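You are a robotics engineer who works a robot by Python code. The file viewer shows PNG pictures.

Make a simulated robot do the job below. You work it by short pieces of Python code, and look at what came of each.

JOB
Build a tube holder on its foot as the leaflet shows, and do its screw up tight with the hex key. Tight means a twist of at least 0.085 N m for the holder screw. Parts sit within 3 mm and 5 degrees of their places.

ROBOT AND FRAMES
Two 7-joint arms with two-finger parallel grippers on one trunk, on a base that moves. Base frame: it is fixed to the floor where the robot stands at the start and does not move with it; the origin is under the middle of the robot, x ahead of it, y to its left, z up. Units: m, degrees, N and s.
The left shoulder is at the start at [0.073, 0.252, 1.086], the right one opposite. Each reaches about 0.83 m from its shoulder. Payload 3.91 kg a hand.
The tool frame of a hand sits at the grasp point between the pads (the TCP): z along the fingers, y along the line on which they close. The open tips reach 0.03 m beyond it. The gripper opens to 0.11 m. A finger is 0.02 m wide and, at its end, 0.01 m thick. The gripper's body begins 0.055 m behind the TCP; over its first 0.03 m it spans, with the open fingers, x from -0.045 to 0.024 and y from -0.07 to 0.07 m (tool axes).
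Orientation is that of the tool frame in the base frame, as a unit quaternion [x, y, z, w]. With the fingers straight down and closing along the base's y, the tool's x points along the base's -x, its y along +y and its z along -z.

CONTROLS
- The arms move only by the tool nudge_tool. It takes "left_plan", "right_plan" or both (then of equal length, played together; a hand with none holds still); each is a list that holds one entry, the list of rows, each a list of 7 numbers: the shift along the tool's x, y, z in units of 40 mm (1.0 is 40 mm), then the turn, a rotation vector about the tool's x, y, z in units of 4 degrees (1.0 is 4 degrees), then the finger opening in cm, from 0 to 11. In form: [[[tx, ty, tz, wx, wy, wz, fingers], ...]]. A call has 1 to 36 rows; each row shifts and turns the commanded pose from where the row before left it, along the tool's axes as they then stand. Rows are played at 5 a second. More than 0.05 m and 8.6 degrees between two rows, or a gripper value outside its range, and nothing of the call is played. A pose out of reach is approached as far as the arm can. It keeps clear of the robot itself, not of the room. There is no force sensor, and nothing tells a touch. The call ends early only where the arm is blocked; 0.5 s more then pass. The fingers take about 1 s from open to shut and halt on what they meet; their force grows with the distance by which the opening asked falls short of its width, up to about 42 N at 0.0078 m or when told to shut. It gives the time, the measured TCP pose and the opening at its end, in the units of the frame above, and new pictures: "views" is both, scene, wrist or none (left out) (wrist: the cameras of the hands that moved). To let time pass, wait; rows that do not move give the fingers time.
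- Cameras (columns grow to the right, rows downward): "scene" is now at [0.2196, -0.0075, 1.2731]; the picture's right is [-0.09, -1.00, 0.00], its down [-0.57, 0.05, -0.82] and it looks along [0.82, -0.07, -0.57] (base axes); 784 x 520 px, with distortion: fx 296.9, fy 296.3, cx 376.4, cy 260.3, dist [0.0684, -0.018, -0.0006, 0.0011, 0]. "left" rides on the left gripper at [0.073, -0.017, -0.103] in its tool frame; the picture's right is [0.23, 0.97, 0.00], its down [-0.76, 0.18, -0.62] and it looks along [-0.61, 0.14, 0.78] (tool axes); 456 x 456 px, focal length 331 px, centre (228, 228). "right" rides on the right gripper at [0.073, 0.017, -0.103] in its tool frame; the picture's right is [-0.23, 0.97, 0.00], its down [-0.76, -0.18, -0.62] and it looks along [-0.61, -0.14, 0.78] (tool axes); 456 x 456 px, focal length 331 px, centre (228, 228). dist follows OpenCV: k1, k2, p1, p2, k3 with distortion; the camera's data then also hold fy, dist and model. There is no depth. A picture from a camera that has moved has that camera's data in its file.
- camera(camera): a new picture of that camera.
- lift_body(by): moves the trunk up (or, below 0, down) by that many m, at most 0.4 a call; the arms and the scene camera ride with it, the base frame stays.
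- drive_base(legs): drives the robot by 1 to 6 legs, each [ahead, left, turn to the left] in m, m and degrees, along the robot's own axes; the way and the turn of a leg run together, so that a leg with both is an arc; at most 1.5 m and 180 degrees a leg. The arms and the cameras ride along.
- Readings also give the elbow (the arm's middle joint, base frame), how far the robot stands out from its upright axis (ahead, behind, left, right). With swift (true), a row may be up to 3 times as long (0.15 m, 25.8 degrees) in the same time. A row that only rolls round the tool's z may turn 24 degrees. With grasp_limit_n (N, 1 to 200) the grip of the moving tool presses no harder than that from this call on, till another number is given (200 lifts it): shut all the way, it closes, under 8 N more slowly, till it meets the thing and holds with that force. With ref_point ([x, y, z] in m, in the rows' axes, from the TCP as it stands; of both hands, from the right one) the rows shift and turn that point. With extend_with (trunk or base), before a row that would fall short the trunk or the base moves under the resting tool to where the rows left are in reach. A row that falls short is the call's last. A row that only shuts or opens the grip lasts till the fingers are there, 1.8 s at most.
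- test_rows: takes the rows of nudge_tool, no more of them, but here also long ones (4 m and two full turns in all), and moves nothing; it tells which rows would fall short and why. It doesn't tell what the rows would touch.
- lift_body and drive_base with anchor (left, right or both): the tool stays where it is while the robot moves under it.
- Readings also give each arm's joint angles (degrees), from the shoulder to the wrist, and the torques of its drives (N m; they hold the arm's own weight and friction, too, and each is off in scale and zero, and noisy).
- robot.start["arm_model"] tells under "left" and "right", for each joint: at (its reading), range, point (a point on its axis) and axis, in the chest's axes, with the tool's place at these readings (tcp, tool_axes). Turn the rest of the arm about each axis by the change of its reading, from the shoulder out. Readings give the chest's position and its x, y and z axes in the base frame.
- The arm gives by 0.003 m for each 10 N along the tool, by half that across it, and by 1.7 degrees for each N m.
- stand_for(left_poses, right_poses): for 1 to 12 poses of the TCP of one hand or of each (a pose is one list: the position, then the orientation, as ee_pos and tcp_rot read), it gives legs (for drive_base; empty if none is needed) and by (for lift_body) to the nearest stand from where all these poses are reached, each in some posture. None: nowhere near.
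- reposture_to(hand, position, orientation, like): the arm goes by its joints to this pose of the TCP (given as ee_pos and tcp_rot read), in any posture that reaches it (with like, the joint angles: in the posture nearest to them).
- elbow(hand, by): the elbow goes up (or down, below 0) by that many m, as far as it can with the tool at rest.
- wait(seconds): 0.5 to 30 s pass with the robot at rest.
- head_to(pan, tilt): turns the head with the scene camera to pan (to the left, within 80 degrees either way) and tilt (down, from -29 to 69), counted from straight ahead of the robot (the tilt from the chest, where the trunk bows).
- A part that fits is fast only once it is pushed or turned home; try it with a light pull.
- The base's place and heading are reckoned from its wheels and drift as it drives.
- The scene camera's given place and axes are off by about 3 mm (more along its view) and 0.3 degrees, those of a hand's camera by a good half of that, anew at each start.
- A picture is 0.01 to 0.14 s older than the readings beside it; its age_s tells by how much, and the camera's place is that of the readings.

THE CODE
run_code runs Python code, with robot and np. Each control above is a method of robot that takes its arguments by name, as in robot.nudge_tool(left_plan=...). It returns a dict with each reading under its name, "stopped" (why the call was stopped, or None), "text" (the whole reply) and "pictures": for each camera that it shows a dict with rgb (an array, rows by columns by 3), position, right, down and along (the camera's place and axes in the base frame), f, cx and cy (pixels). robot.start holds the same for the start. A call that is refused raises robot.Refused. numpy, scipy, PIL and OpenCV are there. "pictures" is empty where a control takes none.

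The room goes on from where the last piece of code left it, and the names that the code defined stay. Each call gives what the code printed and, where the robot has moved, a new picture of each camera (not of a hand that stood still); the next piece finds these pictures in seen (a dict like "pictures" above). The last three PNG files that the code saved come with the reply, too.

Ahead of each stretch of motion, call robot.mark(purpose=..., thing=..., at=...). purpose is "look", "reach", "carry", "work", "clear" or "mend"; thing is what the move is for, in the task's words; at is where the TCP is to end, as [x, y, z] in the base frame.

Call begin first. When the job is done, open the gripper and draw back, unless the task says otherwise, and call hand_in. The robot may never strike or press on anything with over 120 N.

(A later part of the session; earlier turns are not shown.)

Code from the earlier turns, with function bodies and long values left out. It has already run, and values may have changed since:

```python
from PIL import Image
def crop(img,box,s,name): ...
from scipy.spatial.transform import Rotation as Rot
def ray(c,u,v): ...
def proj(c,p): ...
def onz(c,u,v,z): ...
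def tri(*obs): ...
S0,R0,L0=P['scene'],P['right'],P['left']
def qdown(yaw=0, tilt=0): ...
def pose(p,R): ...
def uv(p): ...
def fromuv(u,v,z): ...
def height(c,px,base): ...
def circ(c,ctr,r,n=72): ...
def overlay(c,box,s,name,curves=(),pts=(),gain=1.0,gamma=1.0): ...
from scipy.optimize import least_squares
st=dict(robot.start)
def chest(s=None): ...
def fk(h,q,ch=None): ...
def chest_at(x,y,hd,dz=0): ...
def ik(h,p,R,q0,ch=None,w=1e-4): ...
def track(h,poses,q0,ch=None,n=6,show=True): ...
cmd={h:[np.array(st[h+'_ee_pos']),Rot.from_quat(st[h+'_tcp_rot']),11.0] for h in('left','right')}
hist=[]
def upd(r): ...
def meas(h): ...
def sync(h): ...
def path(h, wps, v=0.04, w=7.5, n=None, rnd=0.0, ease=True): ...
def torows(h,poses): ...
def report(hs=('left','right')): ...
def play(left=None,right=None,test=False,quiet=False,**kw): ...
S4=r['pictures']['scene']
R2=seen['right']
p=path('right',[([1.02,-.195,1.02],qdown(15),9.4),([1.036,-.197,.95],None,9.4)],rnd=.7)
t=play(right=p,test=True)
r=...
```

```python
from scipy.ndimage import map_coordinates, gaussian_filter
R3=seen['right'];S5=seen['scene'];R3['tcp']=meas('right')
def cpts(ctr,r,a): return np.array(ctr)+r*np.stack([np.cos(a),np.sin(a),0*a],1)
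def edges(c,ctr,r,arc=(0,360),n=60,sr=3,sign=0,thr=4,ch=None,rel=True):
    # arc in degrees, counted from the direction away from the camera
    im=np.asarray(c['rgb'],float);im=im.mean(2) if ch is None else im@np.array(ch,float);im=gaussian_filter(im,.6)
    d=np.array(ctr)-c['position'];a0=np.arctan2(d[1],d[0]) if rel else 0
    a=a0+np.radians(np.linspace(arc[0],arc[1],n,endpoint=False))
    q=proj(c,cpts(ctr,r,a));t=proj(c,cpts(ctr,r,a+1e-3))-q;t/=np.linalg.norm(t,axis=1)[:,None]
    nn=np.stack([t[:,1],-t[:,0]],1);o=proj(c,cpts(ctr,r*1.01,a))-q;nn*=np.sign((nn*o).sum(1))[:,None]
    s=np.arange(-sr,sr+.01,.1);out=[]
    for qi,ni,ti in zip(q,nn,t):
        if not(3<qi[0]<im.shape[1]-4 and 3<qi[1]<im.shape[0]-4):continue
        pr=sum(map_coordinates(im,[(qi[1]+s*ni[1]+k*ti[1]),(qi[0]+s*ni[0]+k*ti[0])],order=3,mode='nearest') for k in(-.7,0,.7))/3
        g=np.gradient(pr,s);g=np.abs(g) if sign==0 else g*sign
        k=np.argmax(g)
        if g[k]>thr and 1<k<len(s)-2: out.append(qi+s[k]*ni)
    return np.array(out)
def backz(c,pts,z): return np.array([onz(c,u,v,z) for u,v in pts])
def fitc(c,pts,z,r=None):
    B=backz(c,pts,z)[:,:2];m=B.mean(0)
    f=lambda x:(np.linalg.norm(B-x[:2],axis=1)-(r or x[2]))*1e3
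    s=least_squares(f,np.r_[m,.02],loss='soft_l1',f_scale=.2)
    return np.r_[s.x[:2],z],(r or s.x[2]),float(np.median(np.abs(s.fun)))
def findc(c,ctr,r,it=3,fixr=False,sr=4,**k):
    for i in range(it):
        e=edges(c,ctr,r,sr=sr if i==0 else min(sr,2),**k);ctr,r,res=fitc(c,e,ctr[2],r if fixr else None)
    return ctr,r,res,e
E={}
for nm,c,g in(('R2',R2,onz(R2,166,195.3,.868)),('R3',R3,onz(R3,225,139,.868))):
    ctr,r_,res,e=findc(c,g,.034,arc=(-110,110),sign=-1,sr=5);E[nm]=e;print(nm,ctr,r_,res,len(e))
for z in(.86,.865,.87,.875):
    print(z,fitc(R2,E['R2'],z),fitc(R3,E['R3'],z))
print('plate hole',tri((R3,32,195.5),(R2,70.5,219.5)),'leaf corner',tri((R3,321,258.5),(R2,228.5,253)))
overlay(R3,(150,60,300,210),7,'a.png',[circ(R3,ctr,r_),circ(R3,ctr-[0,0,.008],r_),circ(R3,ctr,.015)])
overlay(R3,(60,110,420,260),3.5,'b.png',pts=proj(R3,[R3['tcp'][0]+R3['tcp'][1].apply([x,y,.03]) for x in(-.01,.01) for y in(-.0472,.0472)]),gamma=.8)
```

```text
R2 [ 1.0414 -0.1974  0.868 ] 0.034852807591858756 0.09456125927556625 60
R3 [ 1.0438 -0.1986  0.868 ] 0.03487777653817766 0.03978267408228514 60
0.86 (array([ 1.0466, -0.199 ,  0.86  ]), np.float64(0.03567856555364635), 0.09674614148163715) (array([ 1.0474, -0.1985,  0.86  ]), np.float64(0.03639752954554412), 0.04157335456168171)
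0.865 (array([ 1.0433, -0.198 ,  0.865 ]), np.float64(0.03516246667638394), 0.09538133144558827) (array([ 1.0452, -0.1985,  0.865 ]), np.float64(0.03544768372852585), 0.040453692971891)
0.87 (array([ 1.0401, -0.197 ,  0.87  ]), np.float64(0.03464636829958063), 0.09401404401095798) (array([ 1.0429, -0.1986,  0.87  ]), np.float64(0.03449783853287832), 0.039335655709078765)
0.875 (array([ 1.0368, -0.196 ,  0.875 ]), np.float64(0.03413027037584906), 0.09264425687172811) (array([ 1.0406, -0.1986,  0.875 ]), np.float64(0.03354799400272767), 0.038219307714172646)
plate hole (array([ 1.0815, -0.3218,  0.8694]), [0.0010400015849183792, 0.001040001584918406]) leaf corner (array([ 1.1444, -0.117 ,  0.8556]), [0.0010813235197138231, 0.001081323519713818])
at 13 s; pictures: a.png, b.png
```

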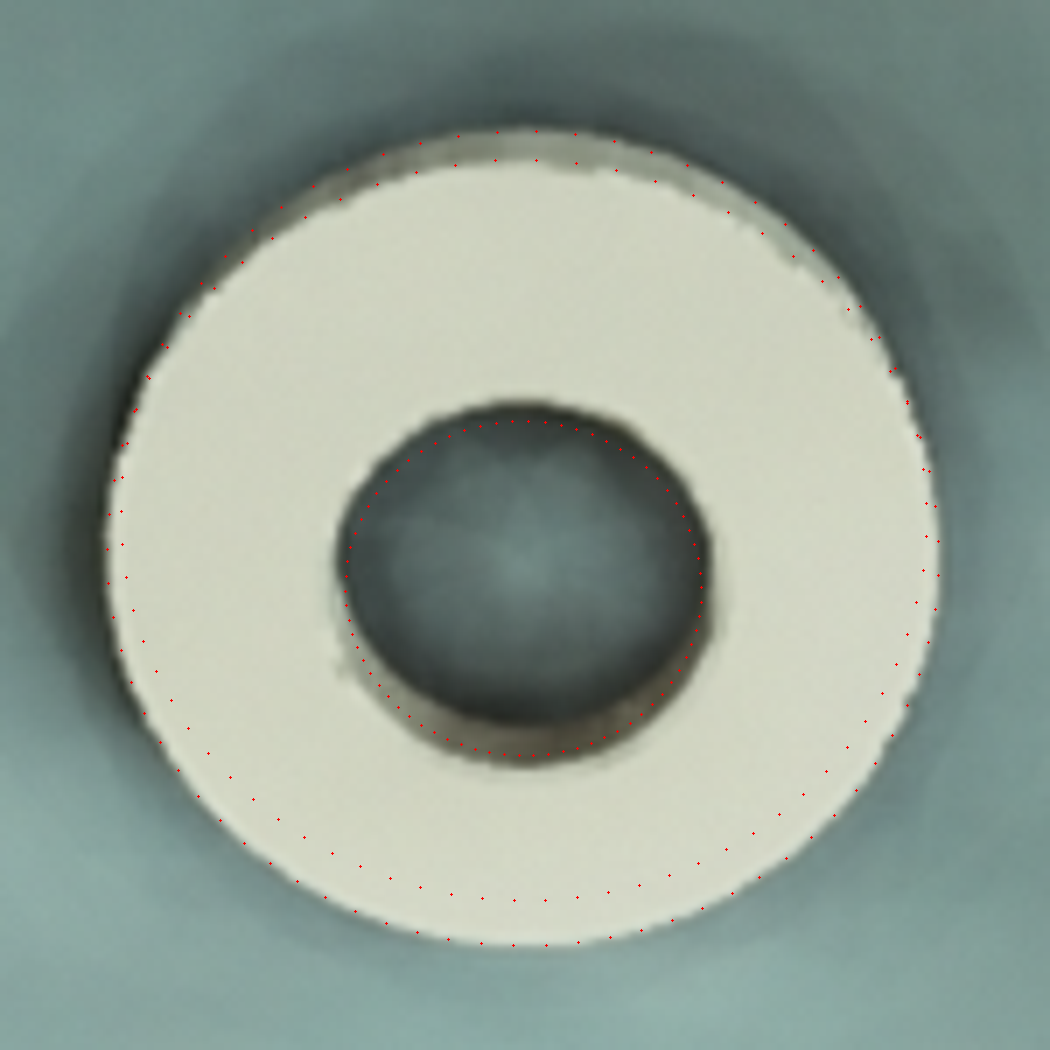

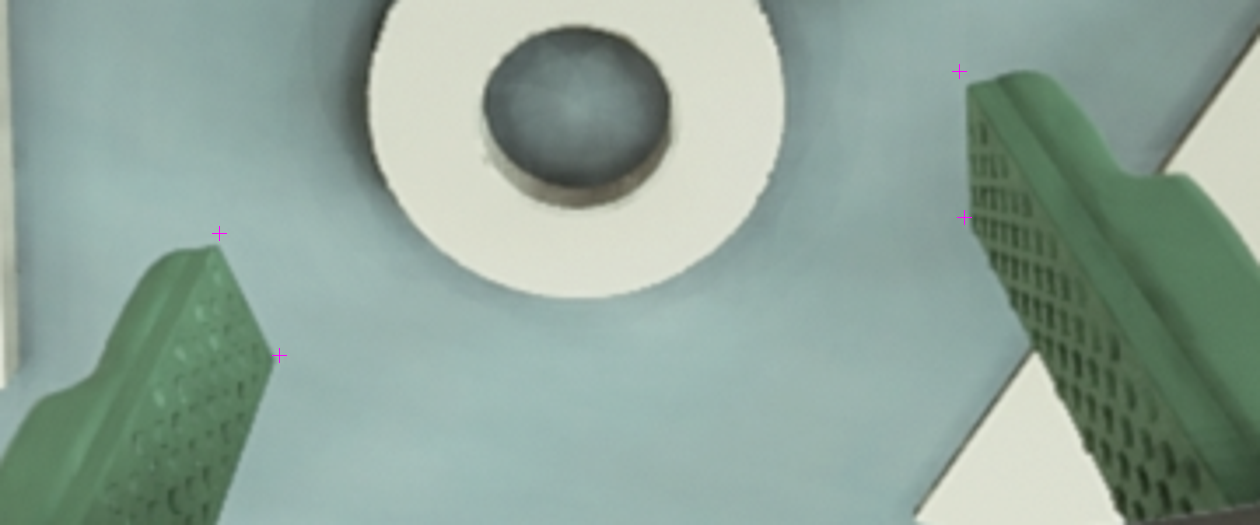

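```python
robot.mark(purpose="reach",thing="white ring",at=[1.044,-0.1986,0.889])
p=path('right',[([1.0445,-.1988,.915],None,8.6),([1.0445,-.1988,.890],None,8.4)],v=.022,rnd=.4)
p+=[(p[-1][0],p[-1][1],6.4)]
r=play(right=p)
```

```text
right p [ 1.0443 -0.1989  0.8884] dp mm [-0.2 -0.1 -1.6] dR deg [ 0.01 -0.11  0.29] w 0.068 q [123.0, 36.6, -96.6, 60.0, -85.8, 86.4, -156.8] elbow [0.7852, -0.3661, 1.0979] v -0.186 tq [23.34, -1.04, 6.73, 0.76, 0.24, -0.13, -0.06]
clock 15.4 base [0.3271, -0.0502, 15.2] out [0.7, 0.306, 0.56, 0.493] chest [0.3803, -0.0335, 1.0989] stopped None
at 15 s; pictures: scene, right
```

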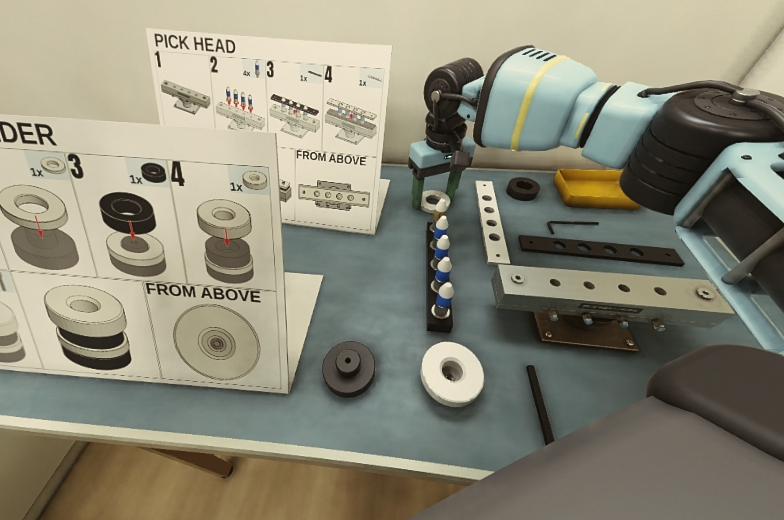

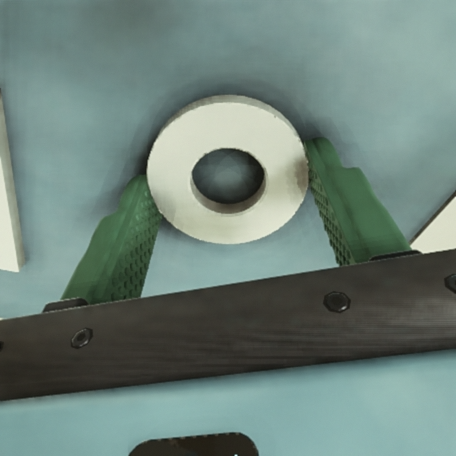

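```python
R4=seen['right'];R4['tcp']=meas('right')
ctr,r_,res,e=findc(R4,onz(R4,228,173,.868),.035,arc=(-60,60),sign=-1,sr=5,fixr=True);print('held',ctr,r_,res,R4['tcp'][1].inv().apply(ctr-R4['tcp'][0]))
ft=onz(S5,347.5,359.5,.891);print('foot',ft,uv(ft))
robot.mark(purpose="carry",thing="white ring onto the foot",at=[ft[0],ft[1],0.904])
p=path('right',[([1.044,-.199,1.0],None),([.86,-.13,1.01],qdown(24)),([ft[0]+.05,ft[1]-.04,.985],qdown(33))],rnd=.6)
t=play(right=p,test=True)
if 'every row' in t['text']: r=play(right=p)
```

```text
held [ 1.0433 -0.1999  0.868 ] 0.035 0.061016752148878445 [ 0.0013 -0.0007  0.0204]
foot [ 0.6953 -0.0056  0.891 ] [0.6798 0.1462 0.891 ]
13 rows: every row is in reach
right p [ 0.7443 -0.048   0.9865] dp mm [-1.  -2.4  1.5] dR deg [0.04 0.25 0.1 ] w 0.064 q [136.0, 33.9, -90.2, 120.3, -74.6, 90.6, -111.3] elbow [0.7773, -0.3548, 1.1654] v -0.177 tq [18.93, -0.92, 7.91, -1.17, 0.25, -0.07, -0.14]
clock 18.8 base [0.3271, -0.0502, 15.2] out [0.453, 0.306, 0.56, 0.473] chest [0.3817, -0.0335, 1.0967] stopped None
at 19 s; pictures: scene, right
```

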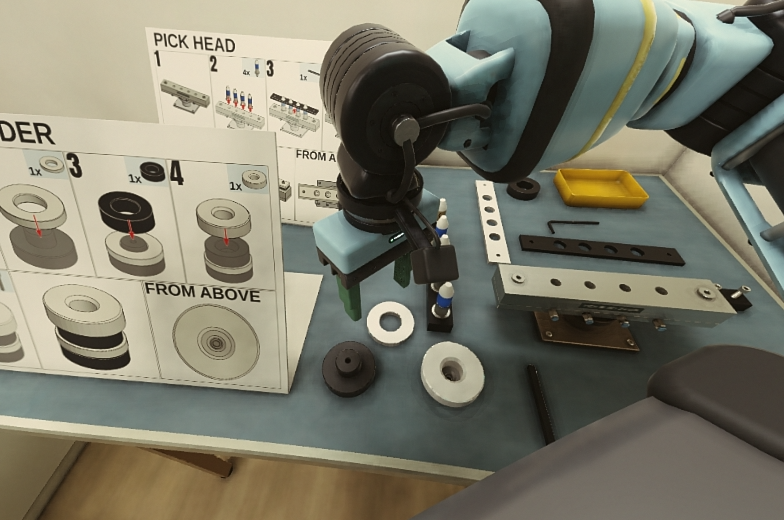

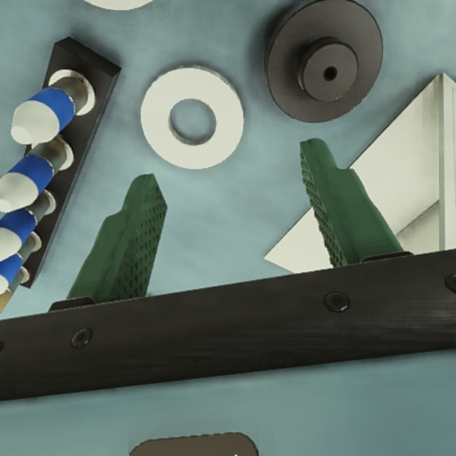

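```python
R5=seen['right'];R5['tcp']=meas('right');S6=seen['scene']
ctr,r_,res,e4=findc(R4,onz(R4,228,173,.868),.035,arc=(-65,65),sign=-1,sr=5)
e4b=edges(R4,ctr,r_,arc=(120,240),sign=-1,sr=2.5)
c5,r5,res5,e5=findc(R5,onz(R5,192,119,.868),.035,arc=(-110,110),sign=-1,sr=5)
for z in(.86,.864,.868,.872):
    print(z,fitc(R3,E['R3'],z)[:2],fitc(R4,e4,z)[:2],fitc(R5,e5,z)[:2])
p4,Q4=R4['tcp']
overlay(R4,(120,80,350,260),5,'a.png',pts=proj(R4,[p4+Q4.apply([x,y,z]) for x in(-.01,0,.01) for y in(-.034,.034) for z in(.03,.02)]),gamma=.8)
overlay(R5,(120,0,400,200),4.5,'b.png',gamma=.7)
print(hist[-1]['text'][-500:])
```

```text
0.86 (array([ 1.0474, -0.1985,  0.86  ]), np.float64(0.03639752954554412)) (array([ 1.0482, -0.1997,  0.86  ]), np.float64(0.037169627728963914)) (array([ 0.7659, -0.0654,  0.86  ]), np.float64(0.03606092046242667))
0.864 (array([ 1.0456, -0.1985,  0.864 ]), np.float64(0.035637652841262094)) (array([ 1.0458, -0.1998,  0.864 ]), np.float64(0.03604676293203737)) (array([ 0.7643, -0.0655,  0.864 ]), np.float64(0.03543280638528373))
0.868 (array([ 1.0438, -0.1986,  0.868 ]), np.float64(0.03487777653817766)) (array([ 1.0434, -0.1999,  0.868 ]), np.float64(0.034923884542027814)) (array([ 0.7627, -0.0656,  0.868 ]), np.float64(0.03480468881929156))
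0.872 (array([ 1.042 , -0.1986,  0.872 ]), np.float64(0.03411790063999661)) (array([ 1.041, -0.2  ,  0.872]), np.float64(0.03380099297694374)) (array([ 0.7611, -0.0657,  0.872 ]), np.float64(0.03417656769057199))
, -90.2, 120.3, -74.6, 90.6, -111.3]
right_joint torques: [18.93, -0.92, 7.91, -1.17, 0.25, -0.07, -0.14]
right_elbow: [0.7773, -0.3548, 1.1654]
right joints allow a turn about the tool's z of: [290.0, -60.0]
trunk travel left (down, up): [-0.35, 0.164]
robot x, y, heading: [0.3271, -0.0502, 15.2]
stands out: [0.453, 0.306, 0.56, 0.473]
chest position: [0.3817, -0.0335, 1.0967]
chest axes: [[0.8297, 0.2266, -0.5102], [-0.2635, 0.9647, 0.0], [0.4922, 0.1344, 0.8601]]
head pan, tilt: [-22.0, 48.0]
at 19 s; pictures: a.png, b.png
```

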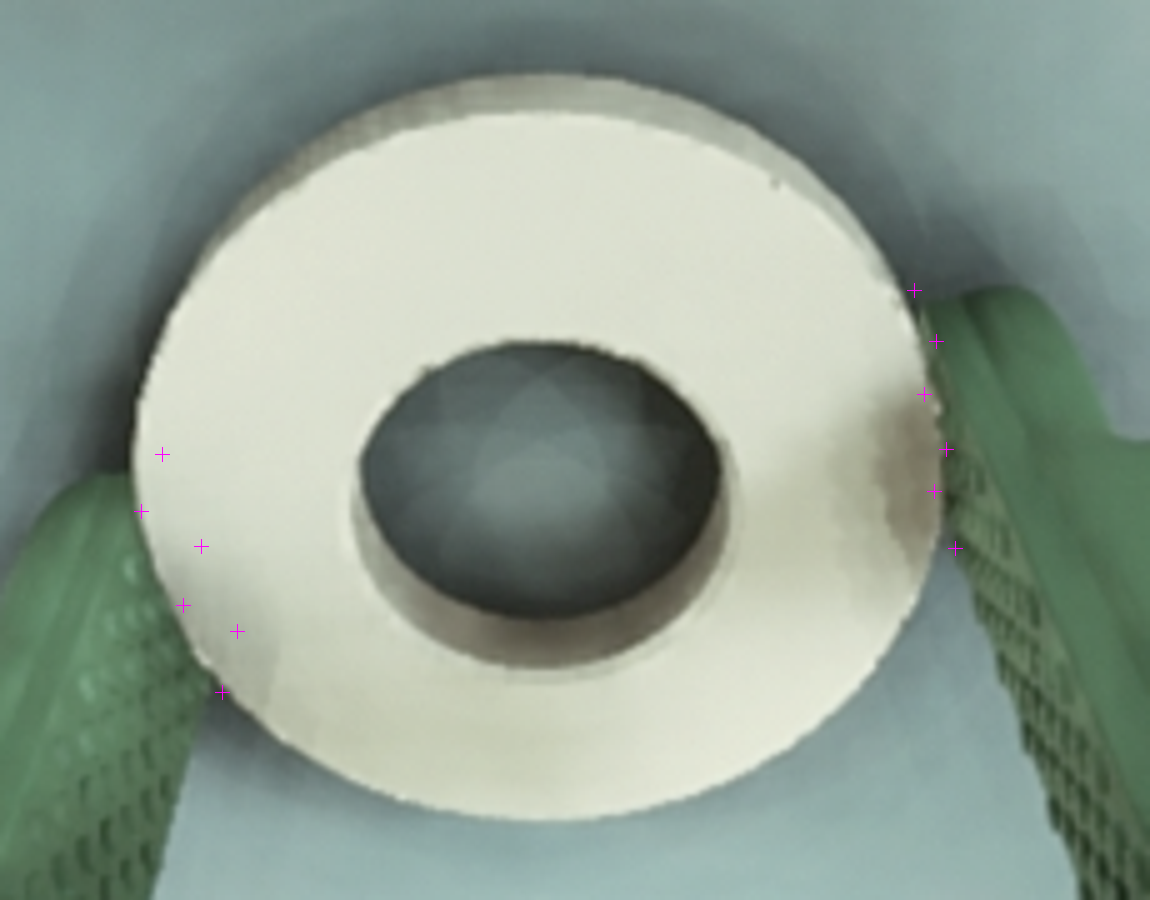

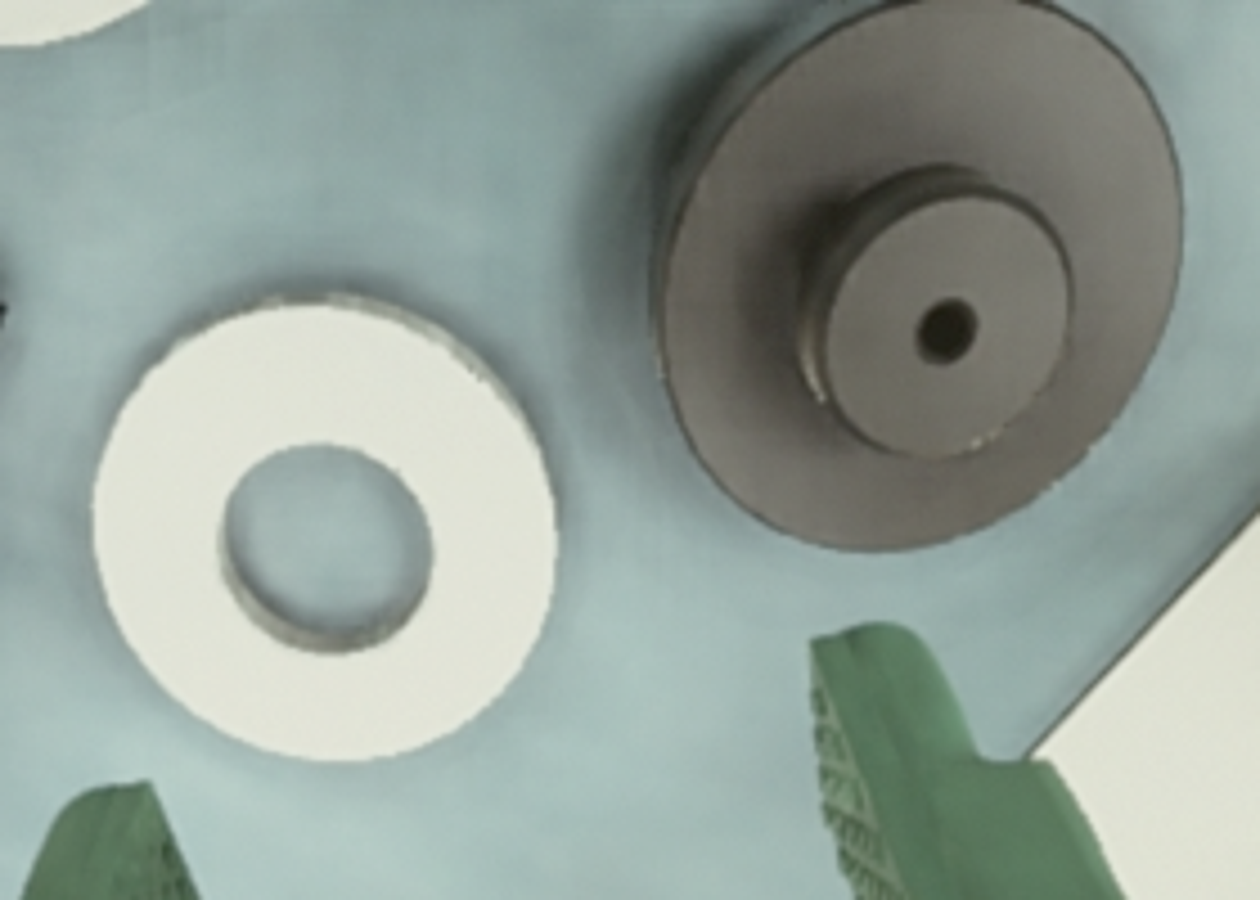

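```python
for z in(.857,.859,.861): print('bottom',z,fitc(R4,edges(R4,[1.0434,-.1999,.859],.0349,arc=(125,235),sign=-1,sr=3),z,r=.0349))
g=onz(R5,330.5,73.5,.891)
hc,hr,res,eh=findc(R5,g,.0033,sign=1,sr=3);print('hole',hc,hr,res)
bc,br,res,eb=findc(R5,hc,.0145,arc=(80,280),sign=-1,sr=3,thr=2);print('boss',bc,br,res)
fc,fr,res,ef=findc(R5,[hc[0],hc[1],.874],.034,arc=(-70,70),sign=1,sr=5);print('base top',fc,fr,res)
for z in(.872,.874,.876):print(fitc(R5,ef,z))
fb,frb,res,efb=findc(R5,[hc[0],hc[1],.859],.034,arc=(150,215),sign=1,sr=3,thr=2,fixr=True);print('base bottom',fb,frb,res)
print('scene+hand',tri((R5,*proj(R5,hc)[0]),(S6,347.5,359.5)))
overlay(R5,(250,0,400,140),8,'a.png',[circ(R5,hc,hr),circ(R5,bc,br),circ(R5,fc,fr),circ(R5,[fc[0],fc[1],.859],fr),circ(R5,[fc[0],fc[1],.874],br)],gamma=.7)
d=np.abs(S6['rgb'].astype(int)-S4['rgb'].astype(int)).sum(2)
Image.fromarray(np.hstack([S4['rgb'][170:420,310:520],S6['rgb'][170:420,310:520]])).resize((1260,750),Image.BICUBIC).save('b.png')
```

```text
bottom 0.857 (array([ 1.0443, -0.1997,  0.857 ]), 0.0349, 0.03161287371360871)
bottom 0.859 (array([ 1.0438, -0.1998,  0.859 ]), 0.0349, 0.045991049035173925)
bottom 0.861 (array([ 1.0432, -0.1999,  0.861 ]), 0.0349, 0.07060651147191427)
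hole [ 0.7002 -0.0016  0.891 ] 0.0037933535968493436 0.04956793426972163
boss [ 0.7002 -0.0017  0.891 ] 0.014686683703846059 0.0119415016377215
base top [ 0.7002 -0.0015  0.874 ] 0.03450837131789029 0.061838010911901414
(array([ 0.7004, -0.0008,  0.872 ]), np.float64(0.034828318861131066), 0.062395598885170434)
(array([ 0.7002, -0.0015,  0.874 ]), np.float64(0.03450837131789029), 0.061838010911901414)
(array([ 0.6999, -0.0022,  0.876 ]), np.float64(0.03418842158799633), 0.0612803020916923)
Traceback (most recent call last):
  File "code22", line 8, in <module>
    fb,frb,res,efb=findc(R5,[hc[0],hc[1],.859],.034,arc=(150,215),sign=1,sr=3,thr=2,fixr=True);print('base bottom',fb,frb,res)
                   ~~~~~^^^^^^^^^^^^^^^^^^^^^^^^^^^^^^^^^^^^^^^^^^^^^^^^^^^^^^^^^^^^^^^^^^^^^^
  File "code18", line 28, in findc
    e=edges(c,ctr,r,sr=sr if i==0 else min(sr,2),**k);ctr,r,res=fitc(c,e,ctr[2],r if fixr else None)
                                                                ~~~~^^^^^^^^^^^^^^^^^^^^^^^^^^^^^^^^
  File "code18", line 22, in fitc
    B=backz(c,pts,z)[:,:2];m=B.mean(0)
      ~~~~~~~~~~~~~~^^^^^^
IndexError: too many indices for array: array is 1-dimensional, but 2 were indexed
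at 19 s; pictures: none, as the robot has not moved
```

```python
print('leaf corner',uv(onz(R5,443,73,.86)),uv(onz(R5,264,258,.86)),'strip',onz(R5,120,68,.875),onz(R5,70,37,.875))
FOOT=np.array([.7002,-.0016,0])
robot.mark(purpose="mend",thing="white ring that slipped",at=[0.7627,-0.0656,0.888])
p=path('right',[([.7630,-.0650,.93],qdown(22),8.3),([.7630,-.0650,.8875],None,8.3)],v=.028,rnd=.4)
p+=[(p[-1][0],p[-1][1],8.3)]
r=play(right=p)
```

```text
leaf corner [0.6456 0.2244 0.86  ] [0.8406 0.2244 0.86  ] strip [ 0.7422 -0.1155  0.875 ] [ 0.7355 -0.1446  0.875 ]
right p [ 0.7624 -0.0663  0.8903] dp mm [-0.6 -1.3  2.8] dR deg [-0.29  0.29 -0.1 ] w 0.0829 q [127.1, 37.5, -99.0, 121.8, -87.9, 83.1, -102.7] elbow [0.7816, -0.3696, 1.1166] v -0.190 tq [16.36, -0.89, 6.19, 0.13, -0.32, -0.7, -0.14]
clock 20.8 base [0.3271, -0.0502, 15.2] out [0.463, 0.306, 0.56, 0.498] chest [0.3805, -0.0336, 1.0992] stopped None
at 21 s; pictures: scene, right
```

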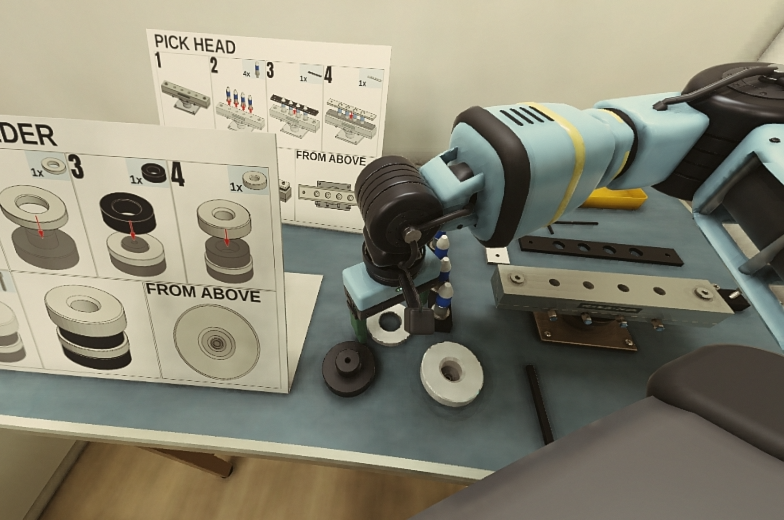

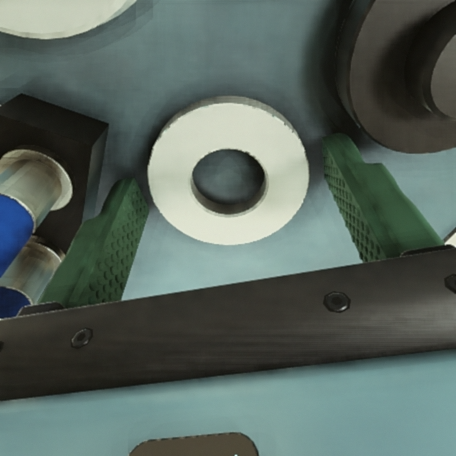

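```python
def grab(h='right'):
    c=dict(seen[h]);c['tcp']=meas(h);return c
R6=grab()
ctr,r_,res,e=findc(R6,onz(R6,228,173,.869),.035,arc=(-110,110),sign=-1,sr=5);off=R6['tcp'][1].inv().apply(ctr-R6['tcp'][0]);print(ctr,r_,res,off)
p0=np.array([.7630,-.0650,.890]);Q=cmd['right'][1]
robot.mark(purpose="mend",thing="white ring that slipped",at=[0.7627,-0.0656,0.890])
r=play(right=[(p0,Q,7.8),(p0,Q,0.0)])
R7=robot.camera(camera='right')['pictures']['right'];R7['tcp']=meas('right')
ctr,r_,res,e=findc(R7,onz(R7,228,173,.869),.035,arc=(-65,65),sign=-1,sr=5,fixr=True);off=R7['tcp'][1].inv().apply(ctr-R7['tcp'][0]);print(ctr,r_,res,off)
if .064<st['right_gripper_width']<.072:
    Q2=qdown(38);tg=FOOT-Q2.apply([off[0],off[1],0])+[0,0,.926]
    robot.mark(purpose="carry",thing="white ring onto the foot",at=[float(tg[0]),float(tg[1]),0.905])
    p=path('right',[(p0+[0,0,.042],None),(tg+[0,0,.004],Q2),(tg,Q2)],v=.03,rnd=.35)
    r=play(right=p)
```

```text
[ 0.7622 -0.0656  0.869 ] 0.03472690723969368 0.05647277903760711 [-0.0002  0.0008  0.0213]
right p [ 0.7605 -0.0658  0.8901] dp mm [-2.5 -0.8  0.1] dR deg [0.07 0.25 0.26] w 0.0669 q [127.1, 37.4, -98.8, 121.9, -87.9, 83.1, -103.0] elbow [0.7848, -0.3647, 1.1119] v -0.185 tq [19.02, -0.42, 7.95, 0.52, 0.14, -0.1, -0.04]
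clock 21.9 base [0.3271, -0.0502, 15.2] out [0.463, 0.306, 0.56, 0.497] chest [0.3807, -0.0339, 1.0986] stopped None
[ 0.8543 -0.0354  0.869 ] 0.035 0.4910994306101743 [-0.0984 -0.0075  0.0207]
right p [ 0.6165 -0.0576  0.9262] dp mm [-1.6 -1.3  0.2] dR deg [0.03 0.25 0.07] w 0.0669 q [131.5, 26.8, -94.2, 142.1, -82.8, 82.4, -88.3] elbow [0.7905, -0.3101, 1.1522] v -0.130 tq [16.28, -0.08, 6.67, -0.31, 0.28, -0.13, -0.14]
clock 23.9 base [0.3271, -0.0502, 15.2] out [0.447, 0.305, 0.561, 0.442] chest [0.3802, -0.0341, 1.1015] stopped None
at 24 s; pictures: scene, right
```

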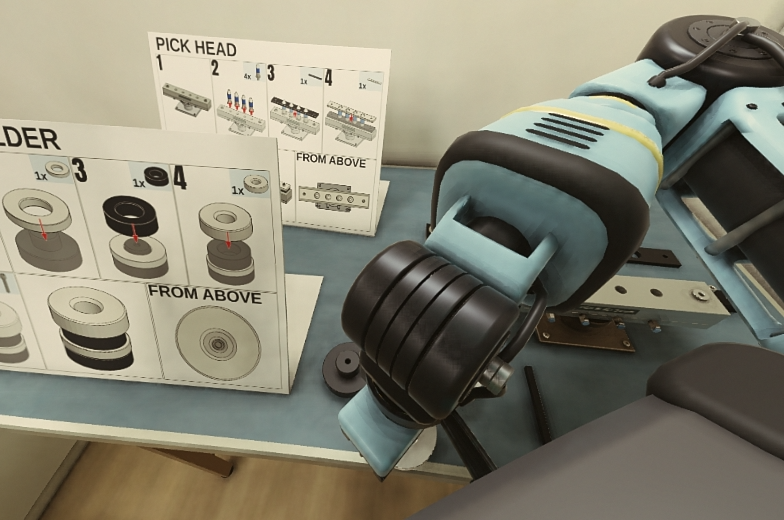

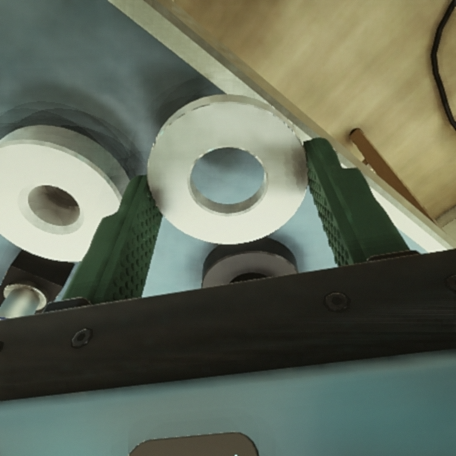

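```python
def fitc(c,pts,z,r=None,x0=None):
    B=backz(c,pts,z)[:,:2]
    if x0 is None:
        A=np.c_[2*B,np.ones(len(B))];x0=np.linalg.lstsq(A,(B**2).sum(1),rcond=None)[0][:2]
    f=lambda x:(np.linalg.norm(B-x[:2],axis=1)-(r or x[2]))*1e3
    s=least_squares(f,np.r_[x0[:2],np.linalg.norm(B-x0[:2],axis=1).mean()],loss='soft_l1',f_scale=.2,x_scale=1e-3)
    return np.r_[s.x[:2],z],(r or s.x[2]),float(np.median(np.abs(s.fun)))
def findc(c,ctr,r,it=3,fixr=False,sr=4,**k):
    c0=np.array(ctr,float);ctr=c0
    for i in range(it):
        e=edges(c,ctr,r,sr=sr if i==0 else min(sr,2),**k);ctr,r,res=fitc(c,e,ctr[2],r if fixr else None,x0=ctr)
    assert np.linalg.norm(ctr-c0)<.01,('fit ran off',ctr,c0)
    return ctr,r,res,e
R8=grab();S7=seen['scene']
for c in (R7,R8):
    p_,Q_=c['tcp'];z=p_[2]-.0213
    ctr,r_,res,e=findc(c,onz(c,228,173,z),.0348,arc=(-60,60),sign=-1,sr=4);print(ctr,r_,res,Q_.inv().apply(ctr-p_))
    ctr,r_,res,e=findc(c,ctr,.0348,arc=(-60,60),sign=-1,sr=4,fixr=True);off=Q_.inv().apply(ctr-p_);print(ctr,r_,res,off)
print('cap now',onz(R8,55,198,.896),'cap before (scene)',onz(S5,452.5,369.5,.896),'foot scene-hand offset',FOOT[:2]-ft[:2])
cc,cr,res,e=findc(R8,onz(R8,55,198,.896),.0375,arc=(-60,20),sign=-1,sr=6,fixr=True);print('cap',cc,cr,res)
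for c in (R5,R6):
    e=edges(c,cc,.0375,arc=(-60,60),sr=8,sign=-1);print(len(e),fitc(c,e,.896,.0375,x0=cc) if len(e)>5 else '')
overlay(R8,(0,80,330,300),4,'a.png',[circ(R8,cc,cr),circ(R8,ctr,.0348),circ(R8,FOOT+[0,0,.875],.0345),circ(R8,FOOT+[0,0,.86],.0345)],gamma=.7)
```

```text
Traceback (most recent call last):
  File "code25", line 18, in <module>
    ctr,r_,res,e=findc(c,onz(c,228,173,z),.0348,arc=(-60,60),sign=-1,sr=4);print(ctr,r_,res,Q_.inv().apply(ctr-p_))
                 ~~~~~^^^^^^^^^^^^^^^^^^^^^^^^^^^^^^^^^^^^^^^^^^^^^^^^^^^^
  File "code25", line 12, in findc
    e=edges(c,ctr,r,sr=sr if i==0 else min(sr,2),**k);ctr,r,res=fitc(c,e,ctr[2],r if fixr else None,x0=ctr)
                                                                ~~~~^^^^^^^^^^^^^^^^^^^^^^^^^^^^^^^^^^^^^^^
  File "code25", line 3, in fitc
    B=backz(c,pts,z)[:,:2]
      ~~~~~~~~~~~~~~^^^^^^
IndexError: too many indices for array: array is 1-dimensional, but 2 were indexed
at 24 s; pictures: none, as the robot has not moved
```

```python
def held(c,r,zt,arc=(-60,60),sign=-1,sr=5,o=(0,0),fixr=True,thr=4):
    p_,Q_=c['tcp'];g=p_+Q_.apply([o[0],o[1],zt])
    ctr,r_,res,e=findc(c,g,r,arc=arc,sign=sign,sr=sr,fixr=fixr,thr=thr);return Q_.inv().apply(ctr-p_),r_,res,ctr
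for c in (R7,R8):
    print(held(c,.0348,.0213,fixr=False)[:3],held(c,.0348,.0213)[:3])
off,_,_,ctr=held(R8,.0348,.0213)
print('cap now',onz(R8,54,199,.896),'cap before (scene)',onz(S5,452.5,369.5,.896),'foot hand-scene offset',FOOT[:2]-ft[:2])
cc,cr,res,e=findc(R8,onz(R8,54,199,.896),.0375,arc=(-30,50),sign=-1,sr=6,fixr=True);print('cap',cc,cr,res)
overlay(R8,(0,80,330,300),4,'a.png',[circ(R8,cc,cr),circ(R8,ctr,.0348),circ(R8,FOOT+[0,0,.875],.0345),circ(R8,FOOT+[0,0,.86],.0345)],gamma=.7)
overlay(R6,(0,0,200,120),4,'b.png',[circ(R6,cc,cr)],gamma=.7)
```

```text
(array([-0.0013,  0.0007,  0.0213]), np.float64(0.0348631961623107), 0.04956372585091309) (array([-0.0013,  0.0007,  0.0213]), 0.0348, 0.044970375833917886)
(array([ 0.0016, -0.0005,  0.0213]), np.float64(0.03415075569271475), 0.06923186698640921) (array([ 0.0023, -0.0003,  0.0213]), 0.0348, 0.11416100663968684)
cap now [ 0.6626 -0.1286  0.896 ] cap before (scene) [ 0.6662 -0.132   0.896 ] foot hand-scene offset [0.0049 0.004 ]
cap [ 0.667  -0.1289  0.896 ] 0.0375 0.17083211463166104
at 24 s; pictures: a.png, b.png
```

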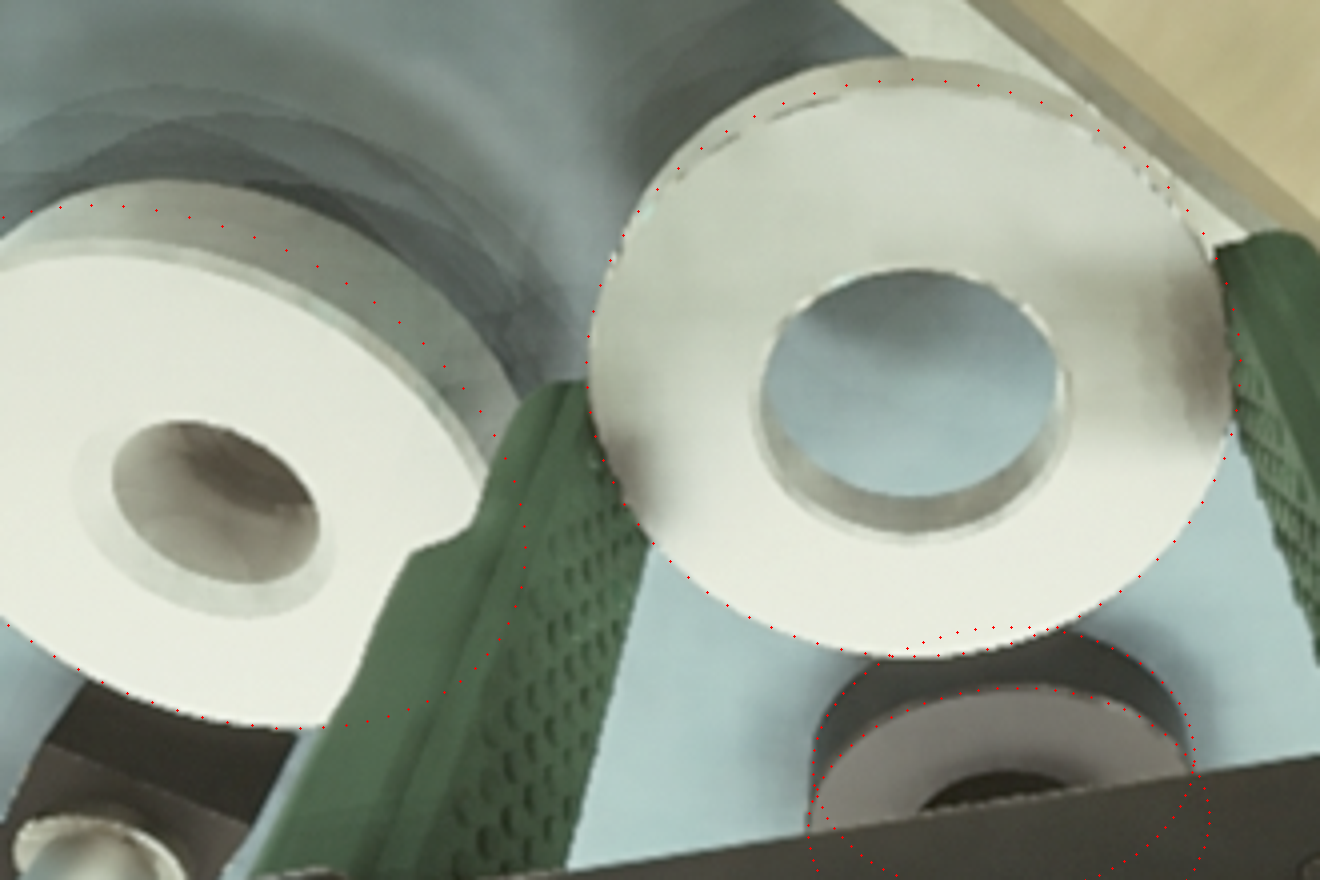

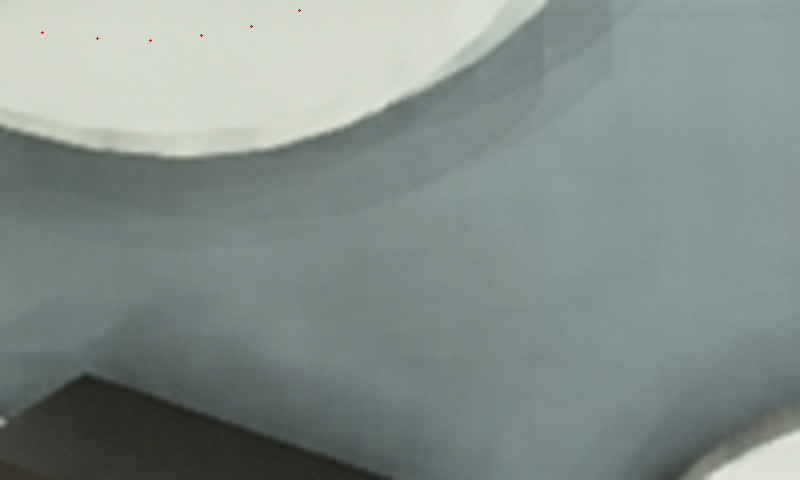

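```python
R0['tcp']=(np.array(robot.start['right_ee_pos']),Rot.from_quat(robot.start['right_tcp_rot']))
for c in(R0,R3,R4,R5,R6,R7,R8):
    p_,Q_=c['tcp'];print(Q_.inv().apply(c['position']-p_),Q_.inv().apply(c['along']),Q_.inv().apply(c['right']))
L0['tcp']=(np.array(robot.start['left_ee_pos']),Rot.from_quat(robot.start['left_tcp_rot']))
p_,Q_=L0['tcp'];print('L',Q_.inv().apply(L0['position']-p_),Q_.inv().apply(L0['along']),Q_.inv().apply(L0['right']))
```

```text
[ 0.0727  0.0172 -0.1041] [-0.6095 -0.1432  0.7797] [-0.2262  0.9741  0.0021]
[ 0.0724  0.0165 -0.1025] [-0.607  -0.1404  0.7821] [-0.2285  0.9735 -0.0025]
[ 0.0733  0.0164 -0.1041] [-0.6056 -0.1429  0.7829] [-0.2303  0.9731 -0.0004]
[ 0.0714  0.0177 -0.1028] [-0.609  -0.1408  0.7806] [-0.2281  0.9736 -0.0024]
[ 0.0731  0.0176 -0.1033] [-0.6083 -0.1405  0.7813] [-0.2289  0.9734 -0.0031]
[ 0.0714  0.0181 -0.1035] [-0.6077 -0.1438  0.781 ] [-0.2282  0.9736  0.0017]
[ 0.0734  0.0164 -0.1026] [-0.6043 -0.1417  0.7841] [-0.2283  0.9736  0.0001]
L [ 0.0715 -0.0171 -0.1031] [-0.6061  0.1419  0.7826] [0.2286 0.9736 0.0004]
at 24 s; pictures: none, as the robot has not moved
```

```python
def mount(h):
    s=1 if h=='right' else -1
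    al=np.array([-.6068,-.1419*s,.7820]);al/=np.linalg.norm(al);ri=np.array([-.2284*s,.9736,0]);ri-=al*(ri@al);ri/=np.linalg.norm(ri)
    return np.array([.0725,.0171*s,-.1032]),np.stack([ri,np.cross(al,ri),al],1)
MT={h:mount(h) for h in('left','right')}
def setcam(c,h,p,Q):
    mp,mR=MT[h];M=Q.as_matrix()@mR
    c.update(position=p+Q.apply(mp),right=M[:,0],down=M[:,1],along=M[:,2],tcp=(p,Q));return c
def fuse(c,h,tcp):
    c=dict(c);mp,mR=MT[h]
    Qc=Rot.from_matrix(np.stack([c['right'],c['down'],c['along']],1)@mR.T)
    Q=Rot.concatenate([Qc,tcp[1]]).mean();p=(tcp[0]+c['position']-Q.apply(mp))/2
    return setcam(c,h,p,Q)
def grab(h='right'): return fuse(seen[h],h,meas(h))
R3,R4,R5,R6,R7,R8=[fuse(c,'right',c['tcp']) for c in(R3,R4,R5,R6,R7,R8)]
for c in (R4,R6,R7,R8): print(held(c,.0348,.0213,fixr=False)[:3],held(c,.0348,.0213)[:3])
off=held(R8,.0348,.0213)[0]
hc=findc(R5,FOOT+[0,0,.892],.0147,arc=(80,280),sign=-1,sr=3,thr=2)[0];print('foot',hc);FOOT[:2]=hc[:2]
Q2=qdown(38);tg=FOOT-Q2.apply([off[0],off[1],0])+[0,0,.927]
assert np.linalg.norm(tg[:2]-[.7,-.002])<.005
robot.mark(purpose="carry",thing="white ring onto the foot",at=[float(tg[0]),float(tg[1]),0.905])
p=path('right',[((cmd['right'][0]+tg)/2+[0,0,.008],Q2),(tg,Q2)],v=.03,rnd=.5)
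r=play(right=p);print(tg)
```

```text
(array([0.0002, 0.0001, 0.0213]), np.float64(0.03489277705842415), 0.06359724964179539) (array([0.    , 0.    , 0.0213]), 0.0348, 0.06171473986195039)
(array([-0.0003,  0.    ,  0.0213]), np.float64(0.03478681711209376), 0.059590239035931664) (array([-0.0003,  0.    ,  0.0213]), 0.0348, 0.05839457672062939)
(array([0.0003, 0.    , 0.0213]), np.float64(0.03476893485508488), 0.0623477407485952) (array([0.0003, 0.0001, 0.0213]), 0.0348, 0.06264924037035005)
(array([-0.0003,  0.    ,  0.0213]), np.float64(0.03437161606247657), 0.06016497155125061) (array([0.0002, 0.0001, 0.0213]), 0.0348, 0.08823542923669728)
foot [ 0.6996 -0.0029  0.892 ]
right p [ 0.6999 -0.0058  0.9273] dp mm [ 0.1 -2.9  0.3] dR deg [-0.11  0.33  0.07] w 0.0669 q [131.0, 25.0, -94.0, 123.3, -81.7, 85.1, -105.1] elbow [0.7942, -0.3014, 1.1385] v -0.121 tq [18.53, 0.16, 7.82, 0.18, 0.09, -0.26, -0.1]
clock 25.4 base [0.3271, -0.0502, 15.2] out [0.451, 0.307, 0.56, 0.425] chest [0.3812, -0.0339, 1.0943] stopped None
[ 0.6998 -0.0029  0.927 ]
at 25 s; pictures: scene, right
```

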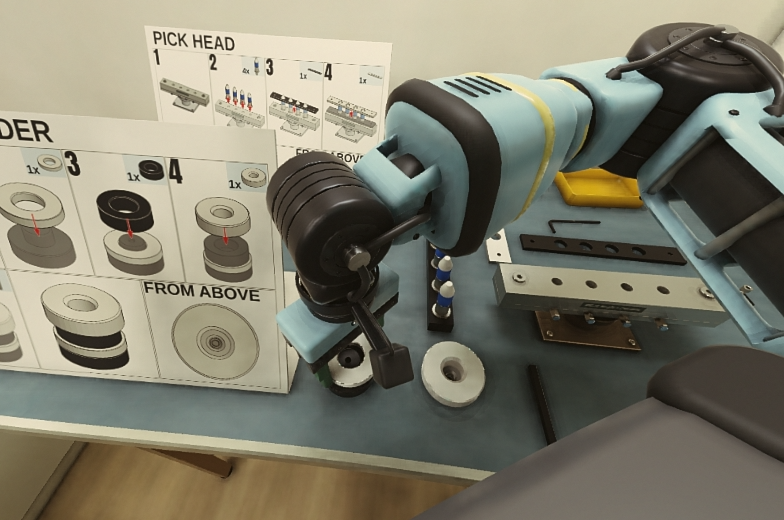

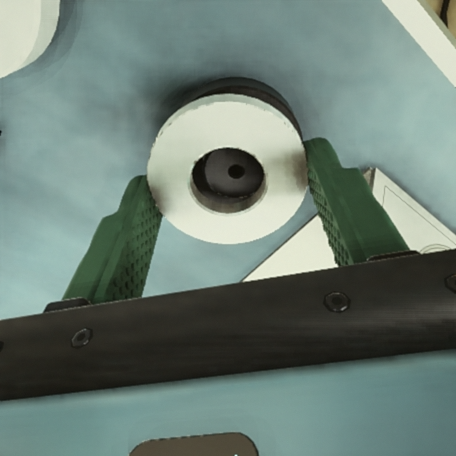

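```python
R9=grab();p9,Q9=R9['tcp']
o,_,_,ctr=held(R9,.0348,.0213);print('ring',o,ctr)
hc,hr,res,e=findc(R9,onz(R9,236,171,.892),.0037,sign=1,sr=3,thr=2);print('hole',hc,hr,res)
for z in(.889,.892,.895):print(fitc(R9,e,z))
fb,frb,res,e2=findc(R9,[hc[0],hc[1],.860],.0345,arc=(135,225),sign=1,sr=4,fixr=True);print('base bottom',fb,res)
for z in(.858,.86,.862):print(fitc(R9,e2,z,.0345,fb))
overlay(R9,(130,60,330,260),5,'a.png',[circ(R9,hc,hr),circ(R9,hc,.0147),circ(R9,fb,.0345),circ(R9,fb+[0,0,.015],.0345)],gamma=.6)
print('tcp',p9,'cmd',cmd['right'][0])
```

```text
ring [0.0003 0.0001 0.0213] [ 0.6989 -0.007   0.906 ]
hole [ 0.6991 -0.0027  0.892 ] 0.0038222506046922708 0.05218384747900009
(array([ 0.7005, -0.0019,  0.889 ]), np.float64(0.0039048377510095783), 0.05338769134815278)
(array([ 0.6991, -0.0027,  0.892 ]), np.float64(0.0038222506057327744), 0.05218385540073779)
(array([ 0.6977, -0.0035,  0.895 ]), np.float64(0.003739663627930375), 0.05085269161900956)
base bottom [ 0.6995 -0.0026  0.86  ] 0.03777786875781841
(array([ 0.6999, -0.0023,  0.858 ]), 0.0345, 0.04485118695883583)
(array([ 0.6995, -0.0026,  0.86  ]), 0.0345, 0.03777269533630084)
(array([ 0.6991, -0.0029,  0.862 ]), 0.0345, 0.02726972698449681)
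tcp [ 0.6994 -0.0069  0.9273] cmd [ 0.6998 -0.0029  0.927 ]
at 25 s; pictures: a.png
```

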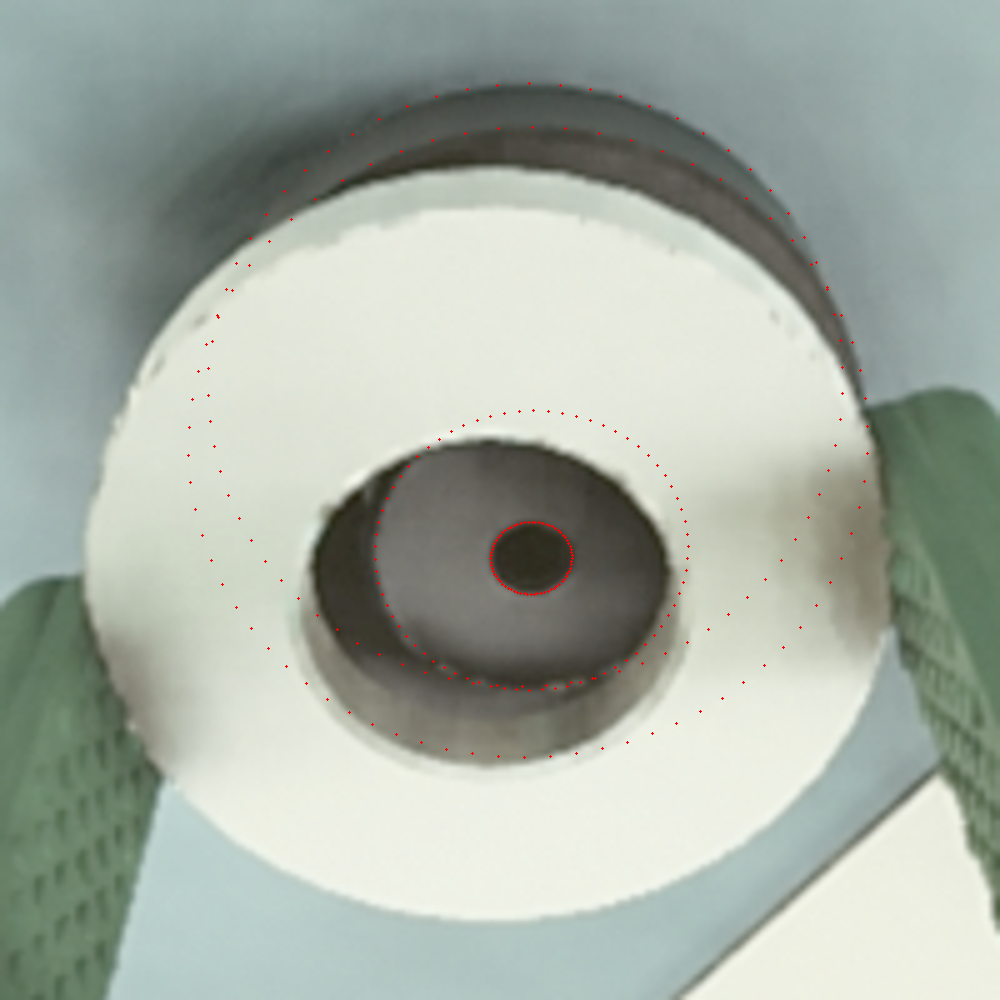

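```python
d=np.r_[(hc[:2]+fb[:2])/2-ctr[:2],0]
c0=cmd['right'][0]+d*.95;Q=cmd['right'][1]
robot.mark(purpose="carry",thing="white ring onto the foot",at=[0.6993,-0.0027,0.905])
p=[(c0+[0,0,dz],Q,0.0) for dz in(0,-.002,-.007,-.014,-.019,-.0215)]
r=play(right=p)
```

```text
right p [0.7002 0.0014 0.9073] dp mm [0.  0.2 1.8] dR deg [-0.07  0.22 -0.08] w 0.0669 q [129.0, 23.4, -95.5, 122.3, -84.6, 84.1, -104.5] elbow [0.7935, -0.2922, 1.1266] v -0.112 tq [17.38, 0.09, 6.53, 0.93, 0.15, -0.31, -0.07]
clock 27.0 base [0.3271, -0.0502, 15.2] out [0.453, 0.307, 0.559, 0.417] chest [0.3809, -0.0342, 1.0944] stopped None
at 27 s; pictures: scene, right
```

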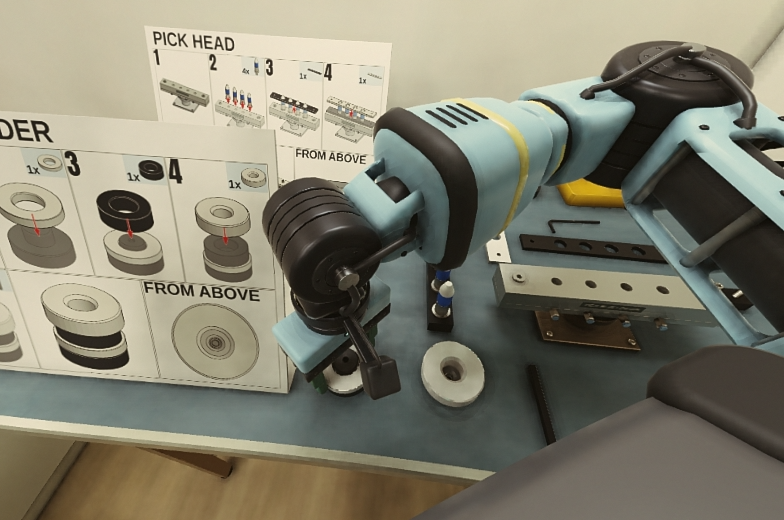

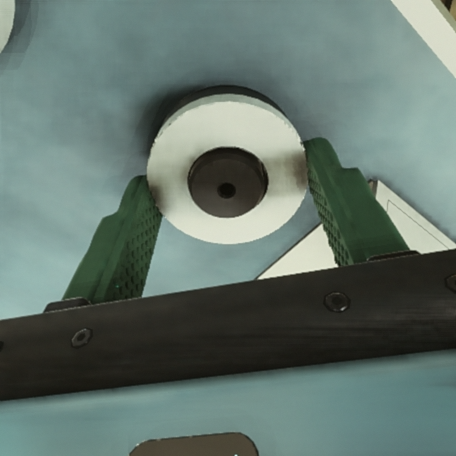

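```python
R10=grab();p9,Q9=R10['tcp']
o,_,_,ctr=held(R10,.0348,.0213);print('ring',o,ctr)
hc,hr,res,e=findc(R10,onz(R10,226,190,.892),.0037,sign=1,sr=3,thr=2);print('hole',hc,hr,res)
fb,frb,res,e2=findc(R10,[hc[0],hc[1],.860],.0345,arc=(135,225),sign=1,sr=4,fixr=True);print('base bottom',fb,res)
overlay(R10,(130,60,330,260),5,'a.png',[circ(R10,hc,hr),circ(R10,hc,.0147),circ(R10,fb,.0345),circ(R10,fb+[0,0,.015],.0345)],gamma=.6)
print('tcp',p9,'cmd',cmd['right'][0])
print('black ring',onz(S5,522.5,184,.878),onz(S4,523.5,184,.878),'R2',onz(R2,2,203,.878))
```

```text
ring [0.0003 0.     0.0213] [0.6994 0.0012 0.8862]
hole [0.6998 0.0007 0.892 ] 0.0038834006234869795 0.046670401971082895
base bottom [0.7004 0.001  0.86  ] 0.038453170788339125
tcp [0.6997 0.0013 0.9075] cmd [0.7002 0.0012 0.9055]
black ring [ 1.0561 -0.405   0.878 ] [ 1.0526 -0.404   0.878 ] R2 [ 1.0521 -0.3916  0.878 ]
at 27 s; pictures: a.png
```

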